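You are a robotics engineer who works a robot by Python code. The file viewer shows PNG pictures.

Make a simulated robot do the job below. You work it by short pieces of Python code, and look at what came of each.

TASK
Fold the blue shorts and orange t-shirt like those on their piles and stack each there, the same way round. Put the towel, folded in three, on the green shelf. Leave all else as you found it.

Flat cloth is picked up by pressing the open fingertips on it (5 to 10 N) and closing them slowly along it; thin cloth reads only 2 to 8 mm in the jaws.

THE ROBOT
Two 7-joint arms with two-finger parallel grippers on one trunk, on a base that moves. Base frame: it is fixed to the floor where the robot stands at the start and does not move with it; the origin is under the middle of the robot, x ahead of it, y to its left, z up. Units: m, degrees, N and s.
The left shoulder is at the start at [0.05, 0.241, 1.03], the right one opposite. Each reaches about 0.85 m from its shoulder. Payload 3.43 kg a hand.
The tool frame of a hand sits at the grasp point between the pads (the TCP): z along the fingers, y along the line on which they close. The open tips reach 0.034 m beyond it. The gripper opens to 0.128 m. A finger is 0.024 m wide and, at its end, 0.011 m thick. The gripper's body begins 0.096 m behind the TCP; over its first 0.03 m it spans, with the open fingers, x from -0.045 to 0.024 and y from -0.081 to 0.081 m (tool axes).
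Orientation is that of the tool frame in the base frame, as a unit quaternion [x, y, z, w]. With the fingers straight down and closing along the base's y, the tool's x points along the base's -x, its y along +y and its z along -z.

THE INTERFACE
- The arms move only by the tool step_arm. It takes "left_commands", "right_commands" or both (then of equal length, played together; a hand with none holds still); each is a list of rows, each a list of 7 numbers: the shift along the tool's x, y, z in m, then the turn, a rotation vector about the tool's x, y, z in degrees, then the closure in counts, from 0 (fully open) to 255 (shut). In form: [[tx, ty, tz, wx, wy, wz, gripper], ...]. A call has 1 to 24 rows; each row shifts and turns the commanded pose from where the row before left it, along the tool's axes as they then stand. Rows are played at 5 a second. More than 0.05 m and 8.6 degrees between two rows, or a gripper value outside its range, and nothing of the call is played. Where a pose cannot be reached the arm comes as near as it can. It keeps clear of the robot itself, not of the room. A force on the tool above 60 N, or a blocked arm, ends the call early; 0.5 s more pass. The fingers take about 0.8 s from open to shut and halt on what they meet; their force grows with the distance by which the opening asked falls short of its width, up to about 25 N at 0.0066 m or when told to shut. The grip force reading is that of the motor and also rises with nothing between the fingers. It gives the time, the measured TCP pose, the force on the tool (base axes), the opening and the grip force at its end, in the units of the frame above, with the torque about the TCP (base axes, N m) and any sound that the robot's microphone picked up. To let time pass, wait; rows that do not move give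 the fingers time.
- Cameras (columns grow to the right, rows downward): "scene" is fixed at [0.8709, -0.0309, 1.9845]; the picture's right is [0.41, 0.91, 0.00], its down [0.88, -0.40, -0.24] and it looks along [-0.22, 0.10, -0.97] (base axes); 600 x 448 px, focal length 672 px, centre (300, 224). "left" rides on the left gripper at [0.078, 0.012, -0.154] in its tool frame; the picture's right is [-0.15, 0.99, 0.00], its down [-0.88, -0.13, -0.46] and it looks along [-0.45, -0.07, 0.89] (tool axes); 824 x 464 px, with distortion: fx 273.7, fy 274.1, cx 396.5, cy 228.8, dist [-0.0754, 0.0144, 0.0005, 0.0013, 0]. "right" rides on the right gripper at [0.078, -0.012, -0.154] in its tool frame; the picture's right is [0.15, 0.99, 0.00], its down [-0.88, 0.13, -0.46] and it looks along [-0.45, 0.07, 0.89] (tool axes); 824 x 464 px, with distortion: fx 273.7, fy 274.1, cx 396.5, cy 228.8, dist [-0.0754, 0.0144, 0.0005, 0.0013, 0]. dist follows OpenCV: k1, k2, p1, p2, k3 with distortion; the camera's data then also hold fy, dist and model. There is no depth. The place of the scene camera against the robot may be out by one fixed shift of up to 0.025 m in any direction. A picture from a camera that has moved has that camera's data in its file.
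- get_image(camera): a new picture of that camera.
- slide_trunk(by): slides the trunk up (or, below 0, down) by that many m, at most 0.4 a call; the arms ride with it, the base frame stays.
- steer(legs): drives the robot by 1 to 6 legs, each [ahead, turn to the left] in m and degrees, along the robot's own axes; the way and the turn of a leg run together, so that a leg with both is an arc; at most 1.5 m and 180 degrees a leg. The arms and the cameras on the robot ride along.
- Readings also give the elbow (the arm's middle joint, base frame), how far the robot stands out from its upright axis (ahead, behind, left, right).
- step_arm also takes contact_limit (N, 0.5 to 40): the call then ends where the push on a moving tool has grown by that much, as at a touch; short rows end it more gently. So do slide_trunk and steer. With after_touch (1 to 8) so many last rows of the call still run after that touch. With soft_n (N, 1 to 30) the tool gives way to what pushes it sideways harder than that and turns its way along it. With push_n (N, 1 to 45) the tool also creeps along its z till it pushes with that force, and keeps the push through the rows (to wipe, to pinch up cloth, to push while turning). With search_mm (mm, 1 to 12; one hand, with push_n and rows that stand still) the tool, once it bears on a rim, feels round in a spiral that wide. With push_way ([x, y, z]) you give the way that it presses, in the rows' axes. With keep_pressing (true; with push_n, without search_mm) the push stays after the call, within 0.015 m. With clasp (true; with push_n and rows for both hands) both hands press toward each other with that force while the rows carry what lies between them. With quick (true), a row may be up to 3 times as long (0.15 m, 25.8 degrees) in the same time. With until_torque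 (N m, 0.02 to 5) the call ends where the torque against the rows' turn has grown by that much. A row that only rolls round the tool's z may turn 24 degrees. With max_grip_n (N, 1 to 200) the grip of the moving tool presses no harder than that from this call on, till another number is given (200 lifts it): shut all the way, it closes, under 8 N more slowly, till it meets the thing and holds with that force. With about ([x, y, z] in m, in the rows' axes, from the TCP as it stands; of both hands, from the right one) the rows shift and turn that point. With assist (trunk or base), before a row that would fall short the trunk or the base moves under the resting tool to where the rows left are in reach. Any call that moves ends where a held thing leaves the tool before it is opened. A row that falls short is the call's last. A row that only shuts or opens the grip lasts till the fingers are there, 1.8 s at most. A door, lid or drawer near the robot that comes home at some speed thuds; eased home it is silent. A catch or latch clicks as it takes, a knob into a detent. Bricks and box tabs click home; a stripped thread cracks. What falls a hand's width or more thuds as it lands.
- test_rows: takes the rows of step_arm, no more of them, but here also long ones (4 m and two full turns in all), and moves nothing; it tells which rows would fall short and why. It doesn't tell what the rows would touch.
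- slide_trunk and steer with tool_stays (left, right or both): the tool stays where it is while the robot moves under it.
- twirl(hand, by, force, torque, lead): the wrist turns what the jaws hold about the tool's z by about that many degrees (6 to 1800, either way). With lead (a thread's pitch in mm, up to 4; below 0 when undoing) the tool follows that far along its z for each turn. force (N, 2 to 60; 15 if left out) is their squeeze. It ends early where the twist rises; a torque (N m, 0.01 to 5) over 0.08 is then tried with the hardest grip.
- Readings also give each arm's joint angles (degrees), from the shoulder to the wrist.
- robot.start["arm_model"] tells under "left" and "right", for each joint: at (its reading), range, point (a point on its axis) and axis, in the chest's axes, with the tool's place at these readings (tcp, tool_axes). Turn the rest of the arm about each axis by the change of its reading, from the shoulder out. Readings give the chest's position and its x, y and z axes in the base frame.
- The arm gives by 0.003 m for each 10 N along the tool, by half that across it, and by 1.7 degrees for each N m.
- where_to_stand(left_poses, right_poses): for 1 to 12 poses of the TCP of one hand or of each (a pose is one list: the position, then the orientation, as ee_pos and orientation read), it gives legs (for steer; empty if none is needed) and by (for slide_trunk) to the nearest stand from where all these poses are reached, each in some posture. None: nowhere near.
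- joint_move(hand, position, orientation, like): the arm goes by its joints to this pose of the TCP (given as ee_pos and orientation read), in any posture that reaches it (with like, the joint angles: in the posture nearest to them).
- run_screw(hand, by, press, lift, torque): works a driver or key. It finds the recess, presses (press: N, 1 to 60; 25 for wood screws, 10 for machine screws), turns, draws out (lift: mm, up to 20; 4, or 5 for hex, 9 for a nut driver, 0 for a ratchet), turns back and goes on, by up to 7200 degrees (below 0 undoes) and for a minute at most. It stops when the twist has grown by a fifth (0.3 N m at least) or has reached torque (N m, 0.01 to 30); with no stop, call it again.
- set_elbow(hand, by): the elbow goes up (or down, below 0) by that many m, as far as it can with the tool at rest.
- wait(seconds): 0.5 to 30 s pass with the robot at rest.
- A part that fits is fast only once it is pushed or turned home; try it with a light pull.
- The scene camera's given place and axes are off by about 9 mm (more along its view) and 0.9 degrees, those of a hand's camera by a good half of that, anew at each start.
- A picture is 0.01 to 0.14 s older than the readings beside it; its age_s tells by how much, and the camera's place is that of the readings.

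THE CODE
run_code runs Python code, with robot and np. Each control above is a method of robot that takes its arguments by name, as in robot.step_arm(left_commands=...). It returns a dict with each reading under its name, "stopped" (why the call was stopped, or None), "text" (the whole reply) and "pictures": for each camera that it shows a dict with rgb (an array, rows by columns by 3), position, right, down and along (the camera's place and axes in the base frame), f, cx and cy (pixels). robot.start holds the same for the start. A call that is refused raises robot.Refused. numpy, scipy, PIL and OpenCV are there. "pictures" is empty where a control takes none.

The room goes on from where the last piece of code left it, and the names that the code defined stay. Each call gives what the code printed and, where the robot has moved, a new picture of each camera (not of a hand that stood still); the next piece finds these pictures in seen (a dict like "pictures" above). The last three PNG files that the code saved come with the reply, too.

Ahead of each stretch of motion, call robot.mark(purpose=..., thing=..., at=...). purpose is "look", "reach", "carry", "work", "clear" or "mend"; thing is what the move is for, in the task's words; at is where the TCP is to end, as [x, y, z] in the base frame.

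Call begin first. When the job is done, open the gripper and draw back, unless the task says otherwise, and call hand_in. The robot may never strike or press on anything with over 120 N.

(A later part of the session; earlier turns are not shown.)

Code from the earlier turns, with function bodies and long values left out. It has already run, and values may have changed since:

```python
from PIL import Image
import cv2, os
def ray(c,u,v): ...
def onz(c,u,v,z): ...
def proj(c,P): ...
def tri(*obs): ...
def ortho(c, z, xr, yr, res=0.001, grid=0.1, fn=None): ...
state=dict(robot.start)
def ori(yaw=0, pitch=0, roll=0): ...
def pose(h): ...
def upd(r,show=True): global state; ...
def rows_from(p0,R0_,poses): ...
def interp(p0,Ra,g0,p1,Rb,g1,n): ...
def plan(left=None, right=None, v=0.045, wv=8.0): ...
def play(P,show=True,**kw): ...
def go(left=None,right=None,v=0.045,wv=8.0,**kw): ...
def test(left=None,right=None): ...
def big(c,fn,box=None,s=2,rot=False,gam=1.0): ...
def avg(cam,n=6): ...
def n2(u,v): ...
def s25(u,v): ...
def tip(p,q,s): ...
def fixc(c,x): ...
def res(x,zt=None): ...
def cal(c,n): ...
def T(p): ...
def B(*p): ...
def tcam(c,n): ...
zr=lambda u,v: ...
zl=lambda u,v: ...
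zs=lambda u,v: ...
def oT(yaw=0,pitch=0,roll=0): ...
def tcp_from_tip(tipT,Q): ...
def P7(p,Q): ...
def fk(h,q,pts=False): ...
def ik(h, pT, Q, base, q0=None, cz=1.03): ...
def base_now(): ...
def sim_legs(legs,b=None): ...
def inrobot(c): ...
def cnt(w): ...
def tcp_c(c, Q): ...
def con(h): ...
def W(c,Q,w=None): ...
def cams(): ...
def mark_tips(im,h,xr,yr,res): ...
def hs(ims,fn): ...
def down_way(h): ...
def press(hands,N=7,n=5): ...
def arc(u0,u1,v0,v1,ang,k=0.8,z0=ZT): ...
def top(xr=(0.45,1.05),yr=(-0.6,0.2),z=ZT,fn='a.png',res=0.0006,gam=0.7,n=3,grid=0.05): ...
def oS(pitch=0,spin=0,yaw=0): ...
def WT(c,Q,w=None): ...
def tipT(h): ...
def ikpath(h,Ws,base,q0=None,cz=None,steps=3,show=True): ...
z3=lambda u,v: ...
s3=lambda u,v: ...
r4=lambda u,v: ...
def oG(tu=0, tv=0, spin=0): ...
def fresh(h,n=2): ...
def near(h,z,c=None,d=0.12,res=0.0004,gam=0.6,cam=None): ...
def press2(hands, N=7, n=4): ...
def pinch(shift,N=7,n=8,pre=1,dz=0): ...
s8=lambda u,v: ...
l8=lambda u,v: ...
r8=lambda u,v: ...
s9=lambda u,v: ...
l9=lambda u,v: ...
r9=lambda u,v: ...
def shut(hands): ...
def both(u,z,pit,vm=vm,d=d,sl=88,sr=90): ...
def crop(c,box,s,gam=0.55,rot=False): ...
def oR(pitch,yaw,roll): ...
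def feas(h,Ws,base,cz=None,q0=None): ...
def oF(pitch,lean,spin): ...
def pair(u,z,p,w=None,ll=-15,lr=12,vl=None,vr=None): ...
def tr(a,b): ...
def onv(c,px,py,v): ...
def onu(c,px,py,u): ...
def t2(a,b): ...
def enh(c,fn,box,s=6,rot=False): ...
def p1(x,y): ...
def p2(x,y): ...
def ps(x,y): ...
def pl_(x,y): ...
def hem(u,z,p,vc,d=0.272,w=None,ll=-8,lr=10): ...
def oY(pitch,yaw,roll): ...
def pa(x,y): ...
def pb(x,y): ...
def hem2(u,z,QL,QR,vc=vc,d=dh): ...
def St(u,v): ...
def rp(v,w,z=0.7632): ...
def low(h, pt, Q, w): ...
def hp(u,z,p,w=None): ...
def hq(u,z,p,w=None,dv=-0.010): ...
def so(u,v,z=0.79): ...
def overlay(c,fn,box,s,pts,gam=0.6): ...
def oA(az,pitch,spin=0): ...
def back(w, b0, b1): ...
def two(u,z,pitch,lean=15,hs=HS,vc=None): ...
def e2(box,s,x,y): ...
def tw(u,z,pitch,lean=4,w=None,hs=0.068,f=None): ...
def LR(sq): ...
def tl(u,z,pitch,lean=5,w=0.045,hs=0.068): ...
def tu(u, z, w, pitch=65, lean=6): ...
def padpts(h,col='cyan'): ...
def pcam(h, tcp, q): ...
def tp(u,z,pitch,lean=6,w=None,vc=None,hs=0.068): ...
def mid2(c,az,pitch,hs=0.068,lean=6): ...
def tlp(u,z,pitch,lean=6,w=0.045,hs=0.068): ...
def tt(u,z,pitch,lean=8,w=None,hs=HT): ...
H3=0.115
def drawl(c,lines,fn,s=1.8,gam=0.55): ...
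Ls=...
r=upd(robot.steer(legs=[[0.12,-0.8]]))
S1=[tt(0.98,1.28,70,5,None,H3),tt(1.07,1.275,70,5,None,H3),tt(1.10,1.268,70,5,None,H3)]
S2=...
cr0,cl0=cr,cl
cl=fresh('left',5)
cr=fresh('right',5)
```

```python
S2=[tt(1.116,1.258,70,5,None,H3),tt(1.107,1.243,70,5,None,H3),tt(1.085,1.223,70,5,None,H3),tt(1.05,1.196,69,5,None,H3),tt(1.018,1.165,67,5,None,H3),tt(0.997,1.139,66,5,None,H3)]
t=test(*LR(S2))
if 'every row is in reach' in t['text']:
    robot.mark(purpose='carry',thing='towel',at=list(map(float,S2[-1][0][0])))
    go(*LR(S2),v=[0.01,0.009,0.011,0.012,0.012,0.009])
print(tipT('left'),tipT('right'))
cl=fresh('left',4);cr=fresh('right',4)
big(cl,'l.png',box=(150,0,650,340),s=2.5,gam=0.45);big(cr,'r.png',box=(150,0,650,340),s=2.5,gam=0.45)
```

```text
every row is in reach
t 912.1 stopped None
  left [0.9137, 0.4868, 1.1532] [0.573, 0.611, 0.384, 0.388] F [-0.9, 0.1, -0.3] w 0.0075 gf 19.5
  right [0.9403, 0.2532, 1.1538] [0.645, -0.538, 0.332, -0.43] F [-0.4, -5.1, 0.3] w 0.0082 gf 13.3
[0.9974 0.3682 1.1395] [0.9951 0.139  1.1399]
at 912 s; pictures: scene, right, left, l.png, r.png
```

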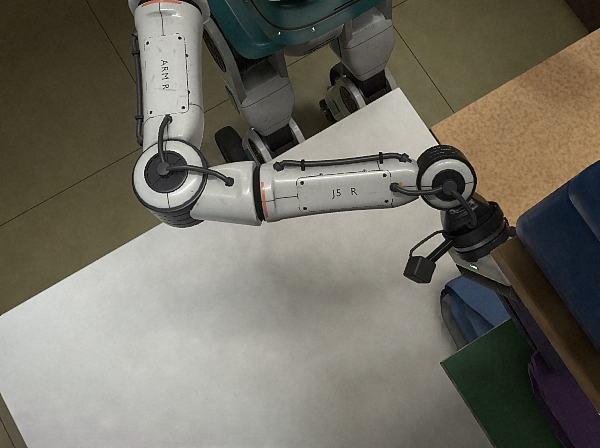

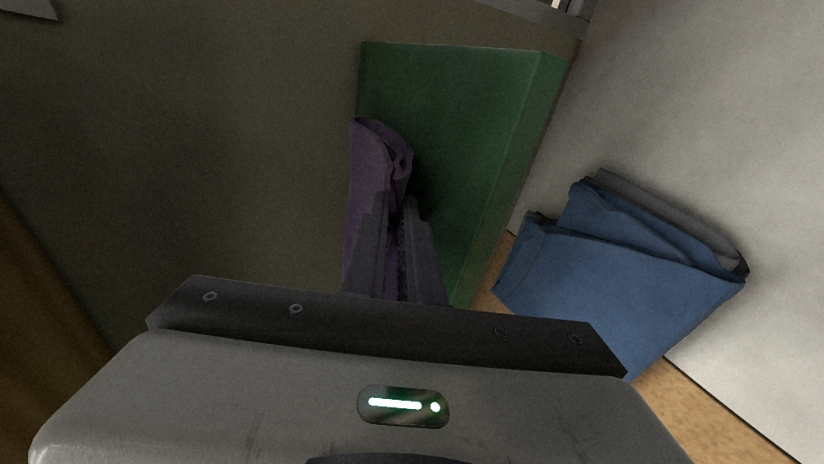

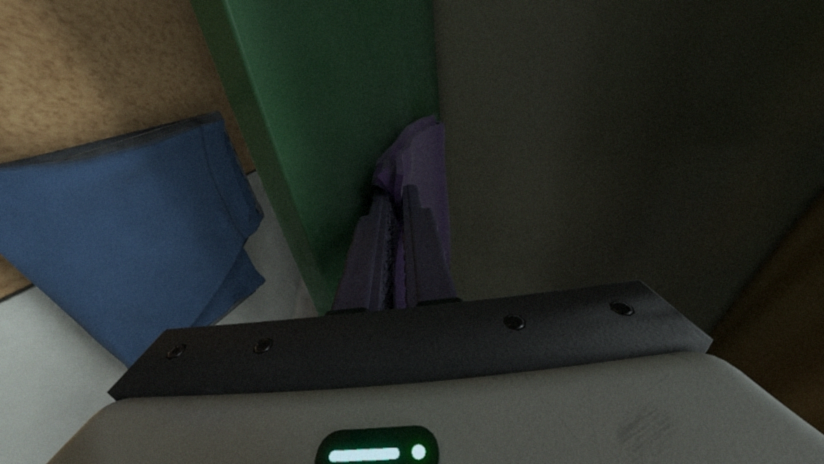

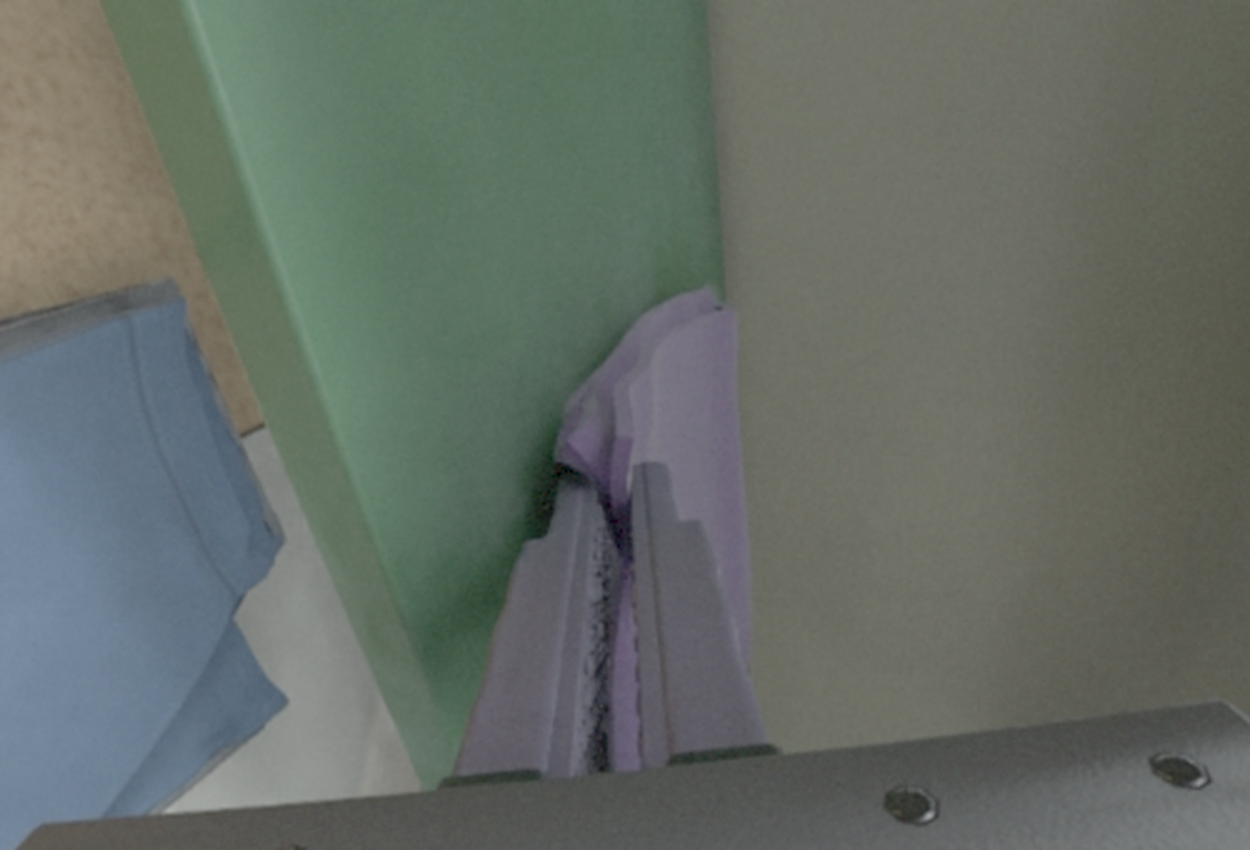

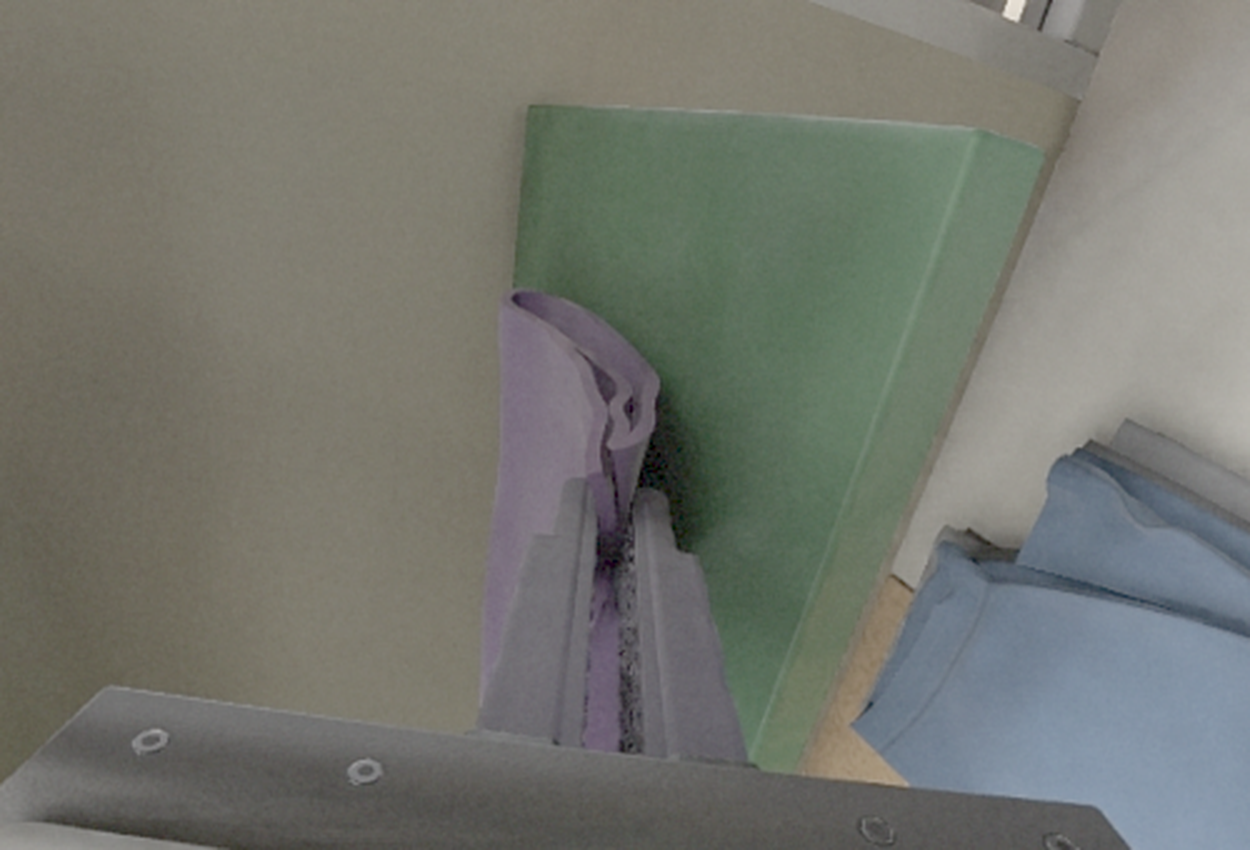

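```python
print(tri((cr0,824/1.8,115/1.8),(cr,150+977/2.5,128/2.5)))
print(tri((cr0,714/1.8,99/1.8),(cr,150+529/2.5,105/2.5)))
cs=tcam(avg('scene',4),'scene');big(cs,'a.png',box=(420,290,600,448),s=5,gam=0.5)
print(tri((cs,441,361),(cr,150+977/2.5,128/2.5)))
print(onv(cr,150+505/2.5,295/2.5,0.101),onv(cl,150+712/2.5,288/2.5,0.402))
Rl=[tl(0.995,1.130,66,5,0.012,H3),tl(0.995,1.130,66,5,0.03,H3),tl(0.955,1.131,66,5,0.034,H3),tl(0.90,1.16,64,5,0.04,H3),tl(0.80,1.27,58,5,0.05,H3)]
t=test(*LR(Rl))
```

```text
(array([0.9238, 0.0262, 1.1154]), [0.0001, 0.0001])
(array([1.1567, 0.025 , 1.1211]), [0.0008, 0.0008])
(array([0.9183, 0.0268, 1.1213]), [0.0002, 0.0002])
[1.136 0.101 1.131] [1.142 0.402 1.124]
every row is in reach
at 912 s; pictures: scene, a.png
```

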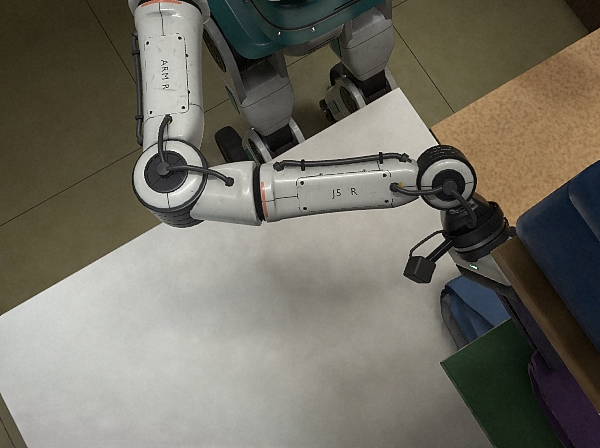

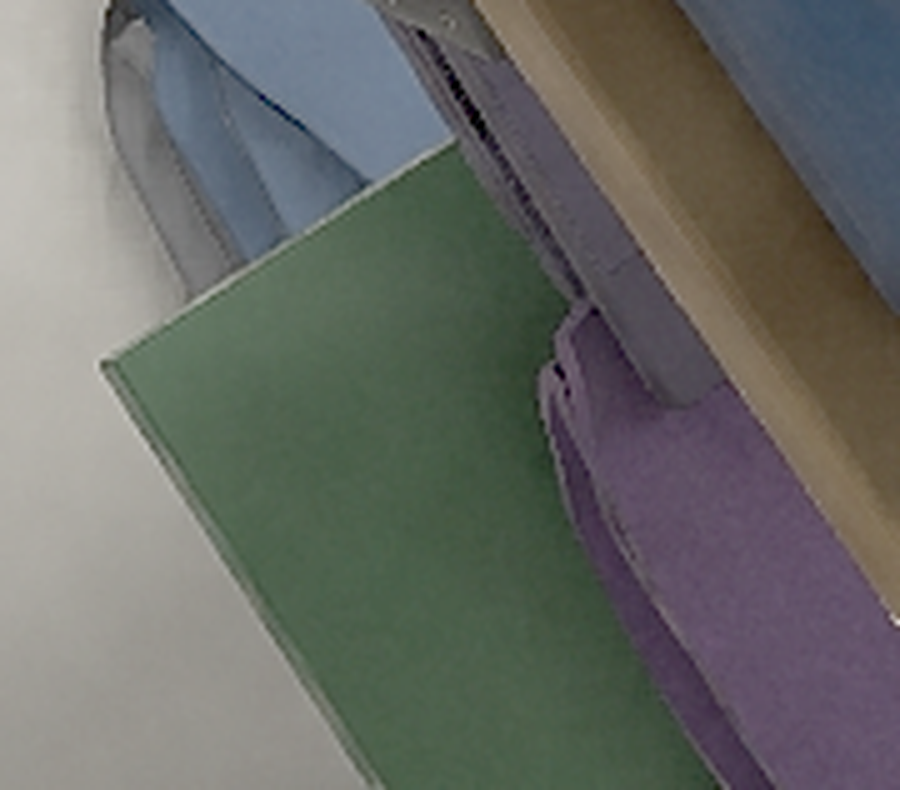

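```python
Rl=[tl(0.994,1.1345,66,5,0.03,H3),tl(0.994,1.1345,66,5,0.03,H3),tl(0.95,1.135,66,5,0.034,H3)]
R2=[tl(0.915,1.16,64,5,0.04,H3),tl(0.86,1.27,56,5,0.05,H3)]
t=test(*LR(Rl+R2))
if 'every row is in reach' in t['text']:
    robot.mark(purpose='clear',thing='towel',at=list(map(float,R2[-1][0][0])))
    go(*LR(Rl),v=[0.004,0.01,0.007])
print(tipT('left'),tipT('right'))
cl=fresh('left',4);cr=fresh('right',4)
big(cl,'l.png',box=(150,0,650,340),s=2.5,gam=0.45);big(cr,'r.png',box=(150,0,650,340),s=2.5,gam=0.45)
```

```text
every row is in reach
t 915.1 stopped None
  left [0.8733, 0.4815, 1.1643] [0.571, 0.611, 0.385, 0.39] F [-0.7, -1.4, -1.1] w 0.0333 gf 0.0
  right [0.9034, 0.2466, 1.1639] [0.644, -0.537, 0.333, -0.43] F [-0.7, -4.2, -0.1] w 0.0333 gf 0.1
[0.9568 0.3679 1.1507] [0.9577 0.1369 1.15  ]
at 915 s; pictures: scene, right, left, l.png, r.png
```

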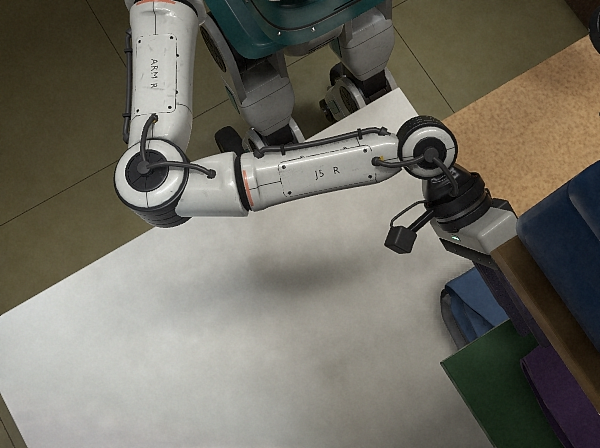

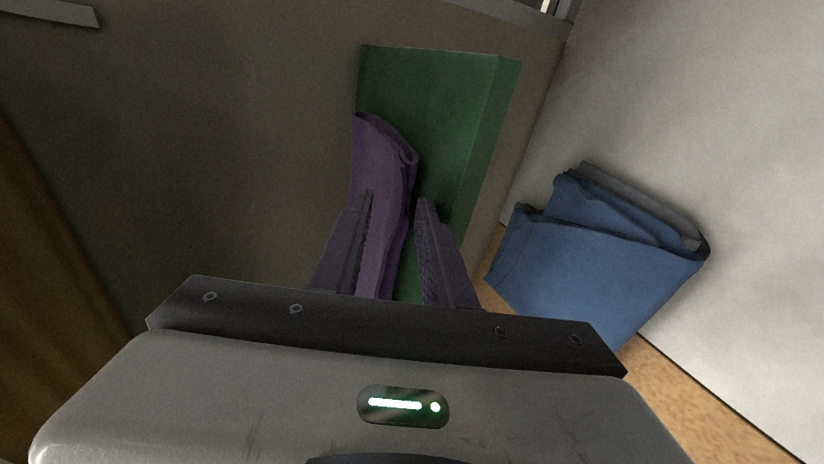

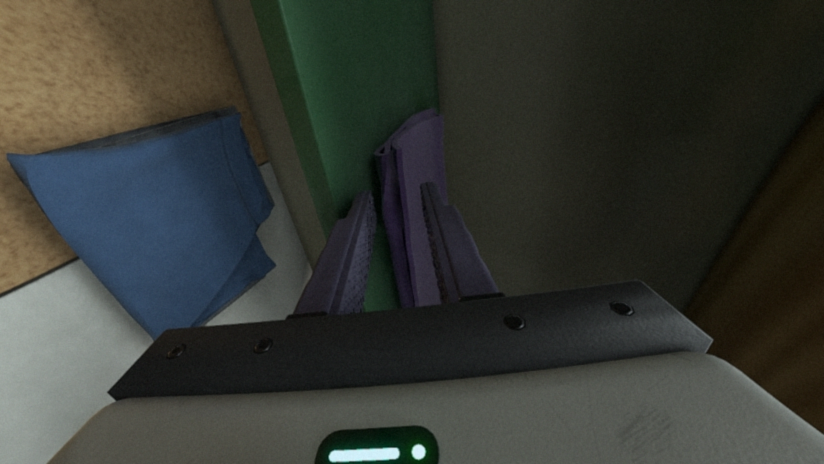

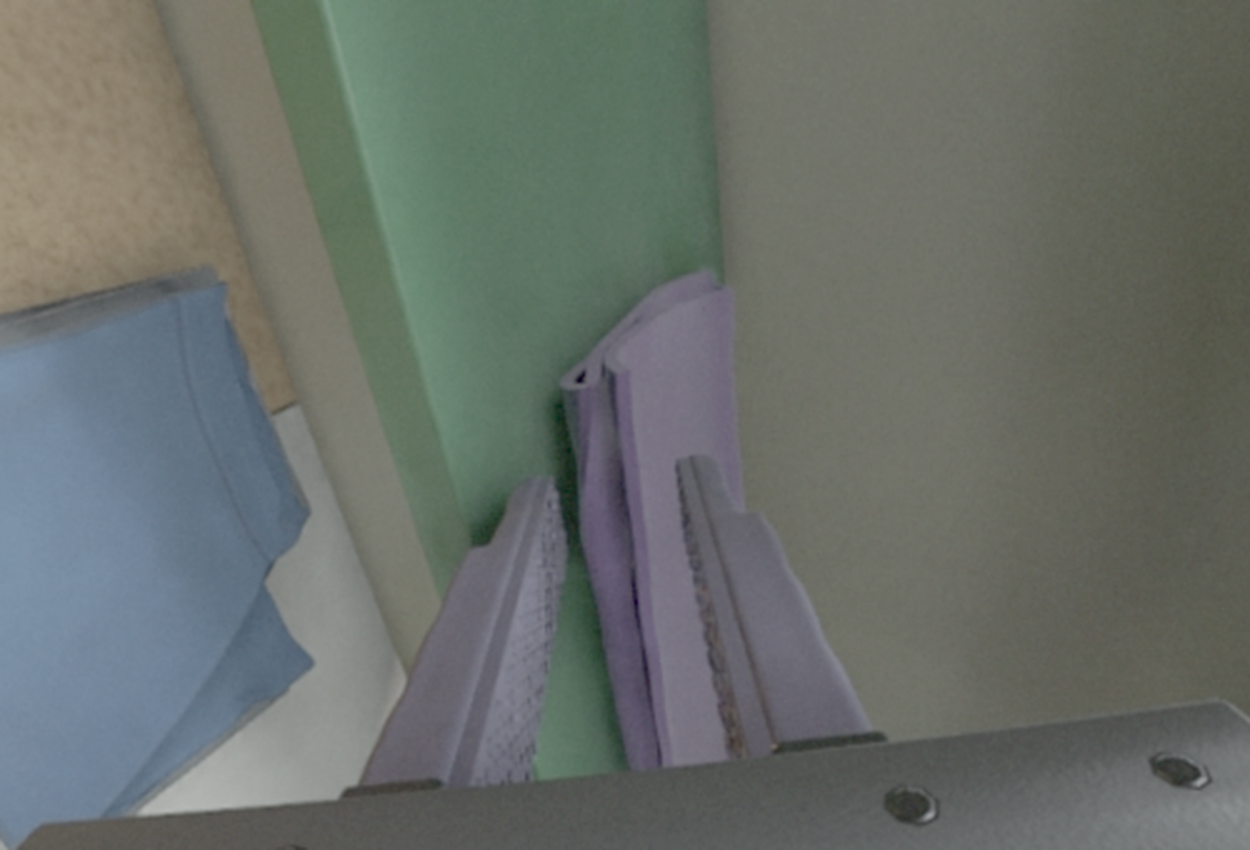

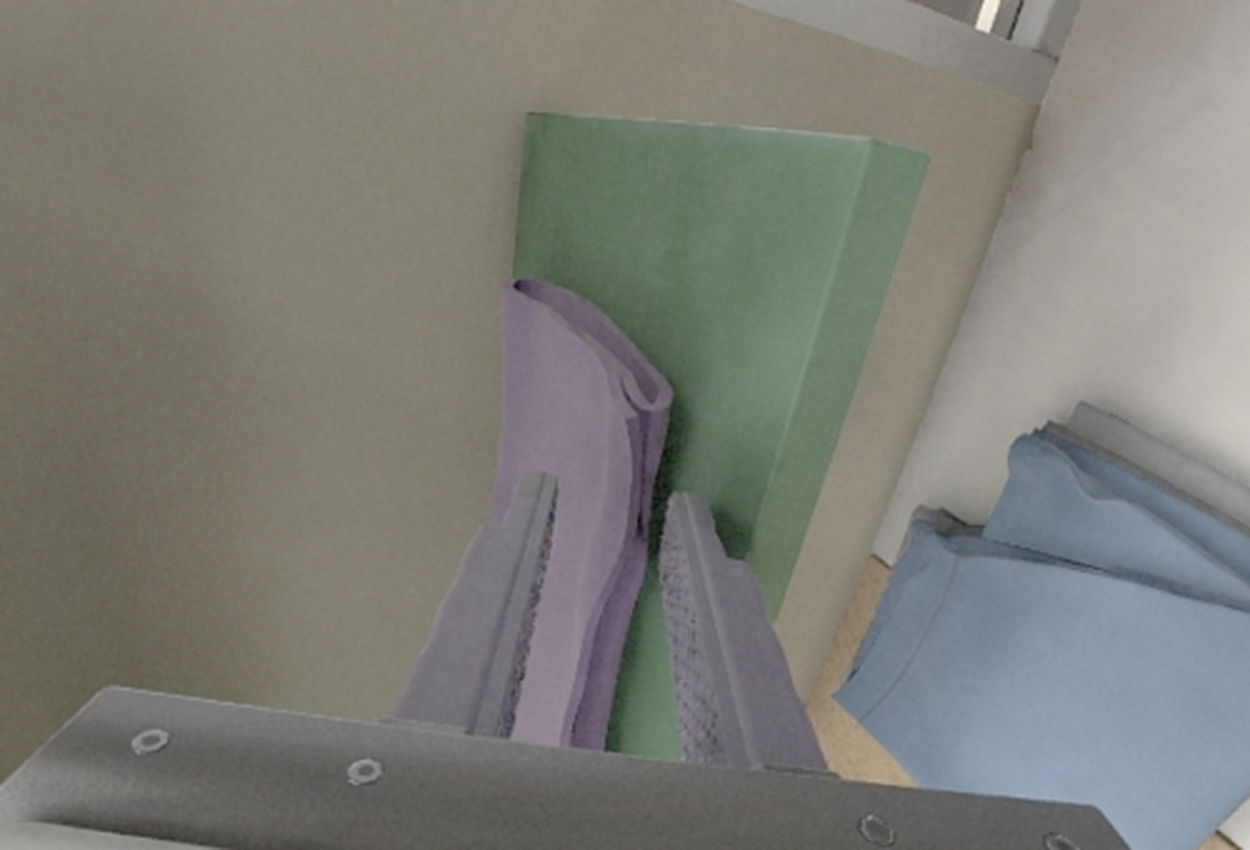

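```python
R2=[tl(0.915,1.16,64,5,0.05,H3),tt(0.83,1.27,58,5,0.11,H3)]
t=test(*LR(R2))
if 'every row is in reach' in t['text']:
    robot.mark(purpose='clear',thing='towel',at=list(map(float,R2[-1][0][0])))
    go(*LR(R2),v=[0.02,0.03])
cl=fresh('left',5);cr=fresh('right',5)
big(cl,'l.png',s=1.7,gam=0.5);big(cr,'r.png',s=1.7,gam=0.5)
ims=[ortho(c,1.128,(0.88,1.2),(-0.02,0.5),res=0.0007,grid=0.05) for c in (cl,cr)]
im=np.vstack(ims);Image.fromarray((255*(im/255.)**0.5).astype(np.uint8)).save('a.png')
```

```text
every row is in reach
t 917.3 stopped None
  left [0.7504, 0.466, 1.2889] [0.597, 0.641, 0.336, 0.346] F [0.0, -0.4, -1.8] w 0.1102 gf 0.0
  right [0.7781, 0.2321, 1.2881] [0.669, -0.561, 0.293, -0.39] F [-1.2, -3.1, 0.3] w 0.1102 gf 0.0
at 917 s; pictures: scene, right, left, l.png, r.png, a.png
```

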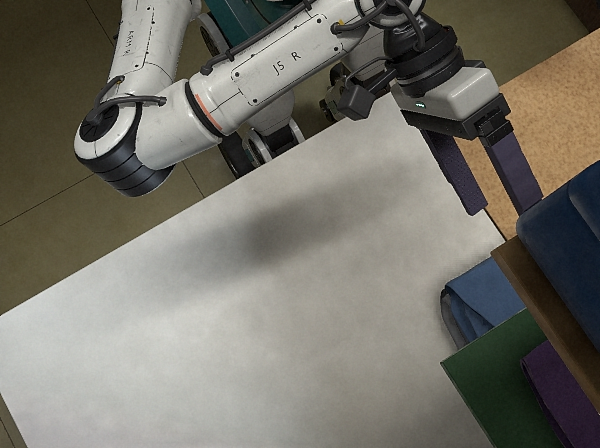

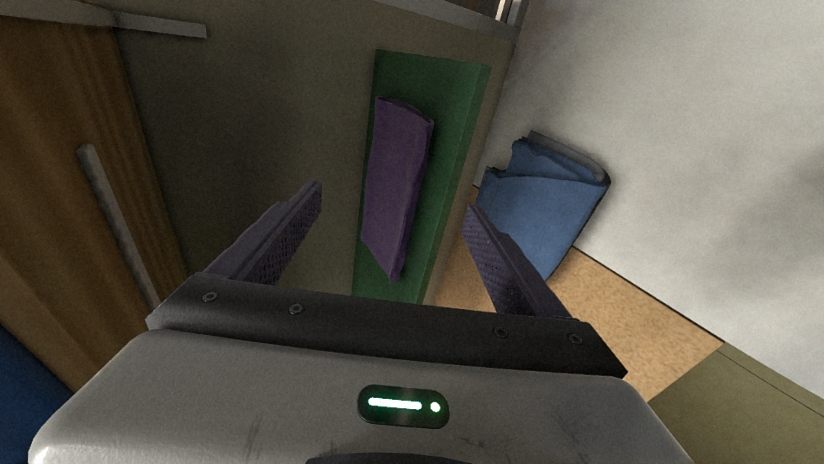

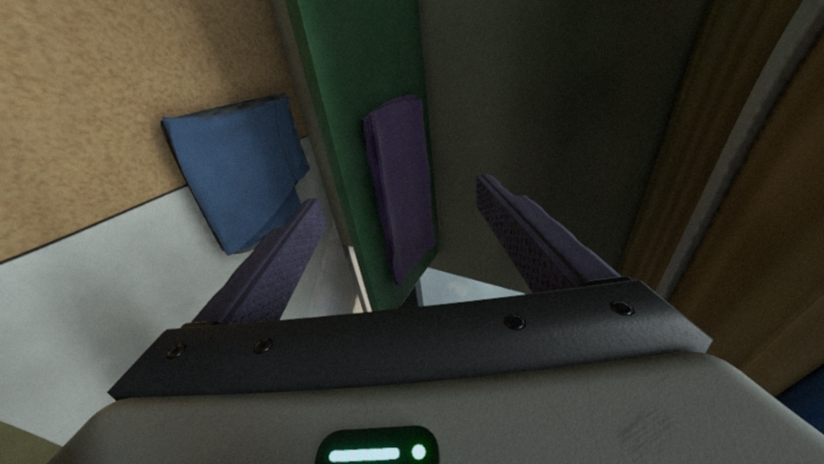

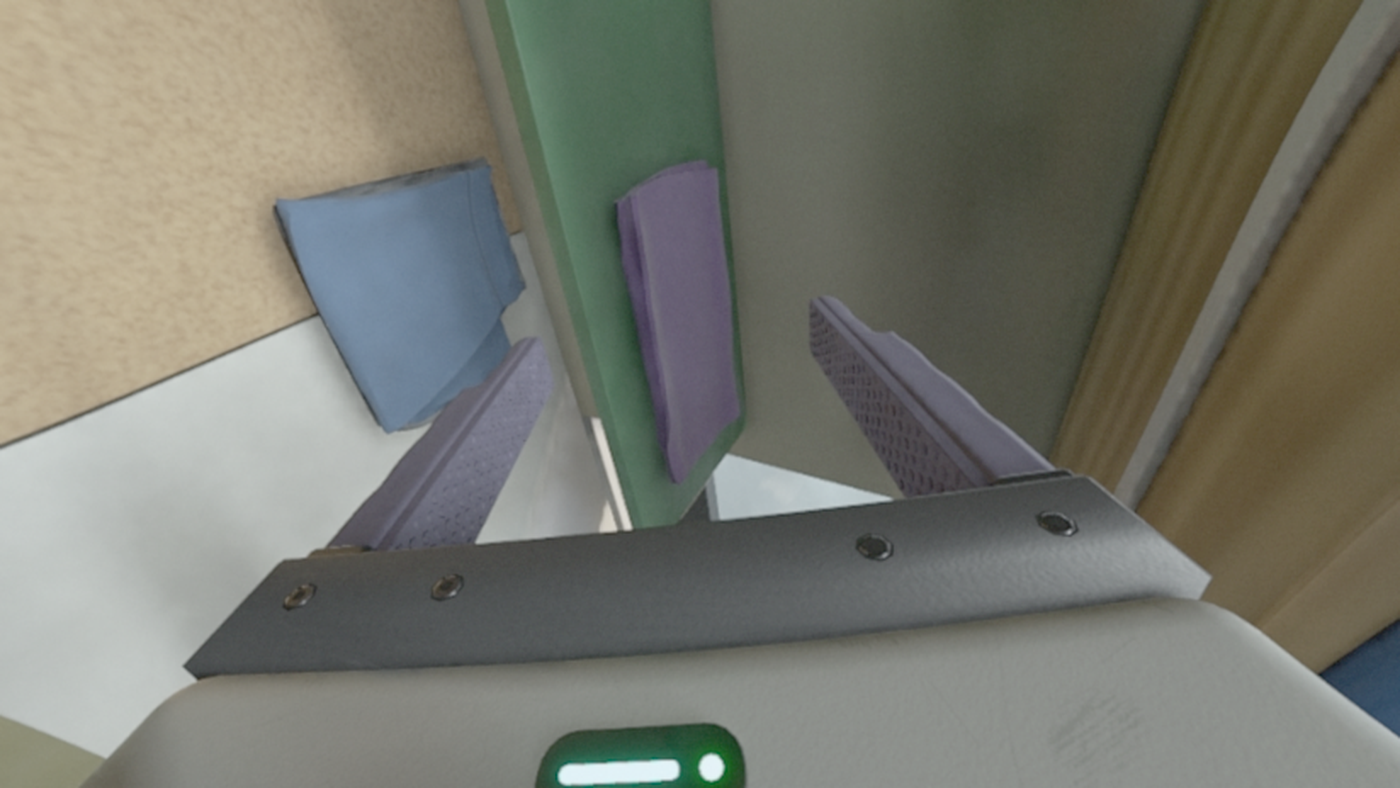

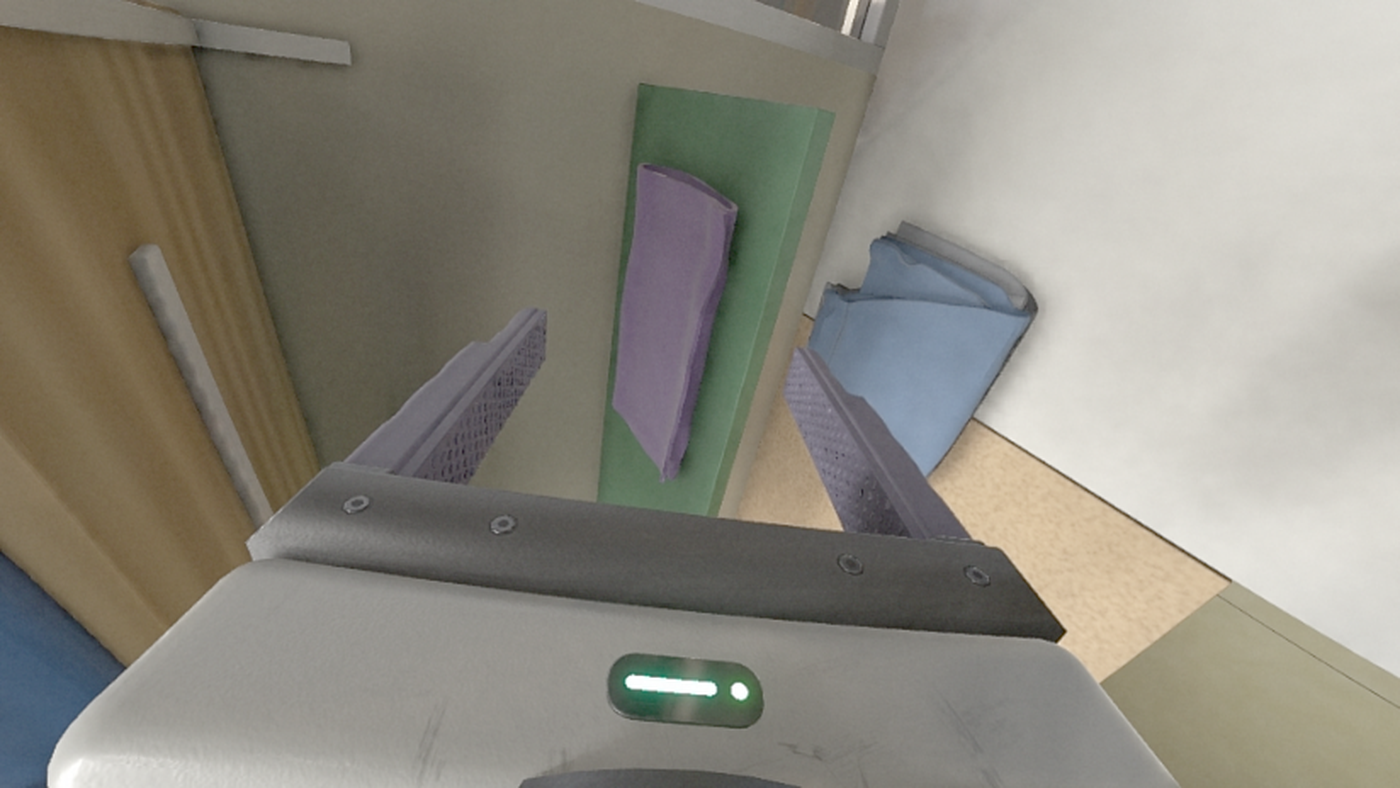

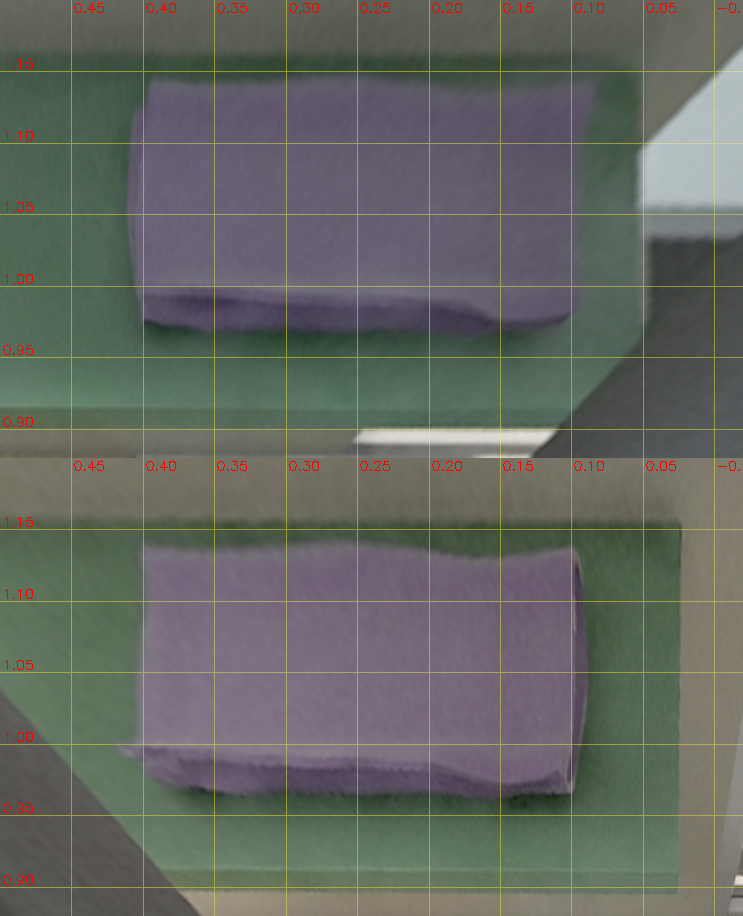

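```python
ims=[ortho(c,0.80,(0.75,1.2),(0.02,0.55),res=0.0008,grid=0.05) for c in (cl,cr)]
im=np.hstack(ims);Image.fromarray((255*(im/255.)**0.55).astype(np.uint8)).save('a.png')
print(proj(cl,(0.72,0.93,0.83)),proj(cr,(0.72,0.93,0.83)))
print(tipT('left'),tipT('right'),state['left_grip_width'],state['right_grip_width'])
```

```text
[-1157562.62576852 -1154426.46983948] [497.17938356 442.66444749]
[0.8304 0.3676 1.2707] [0.8295 0.138  1.2703] 0.1102 0.1102
at 917 s; pictures: a.png
```

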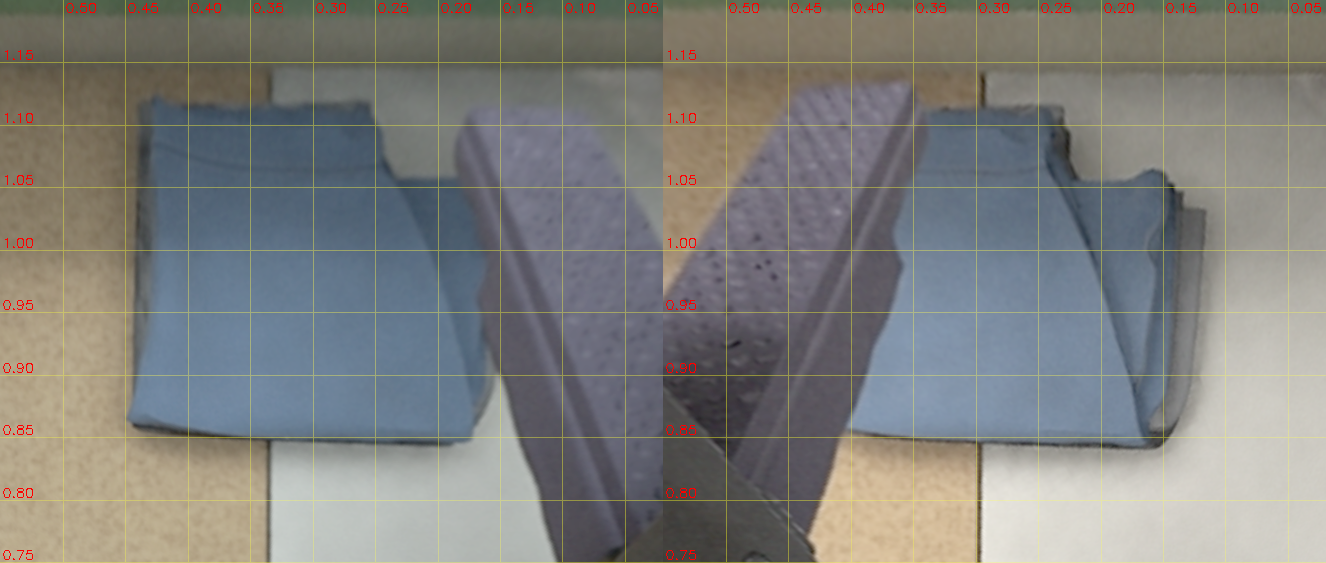

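Request:
hand_in()

```text
Handed in.
```

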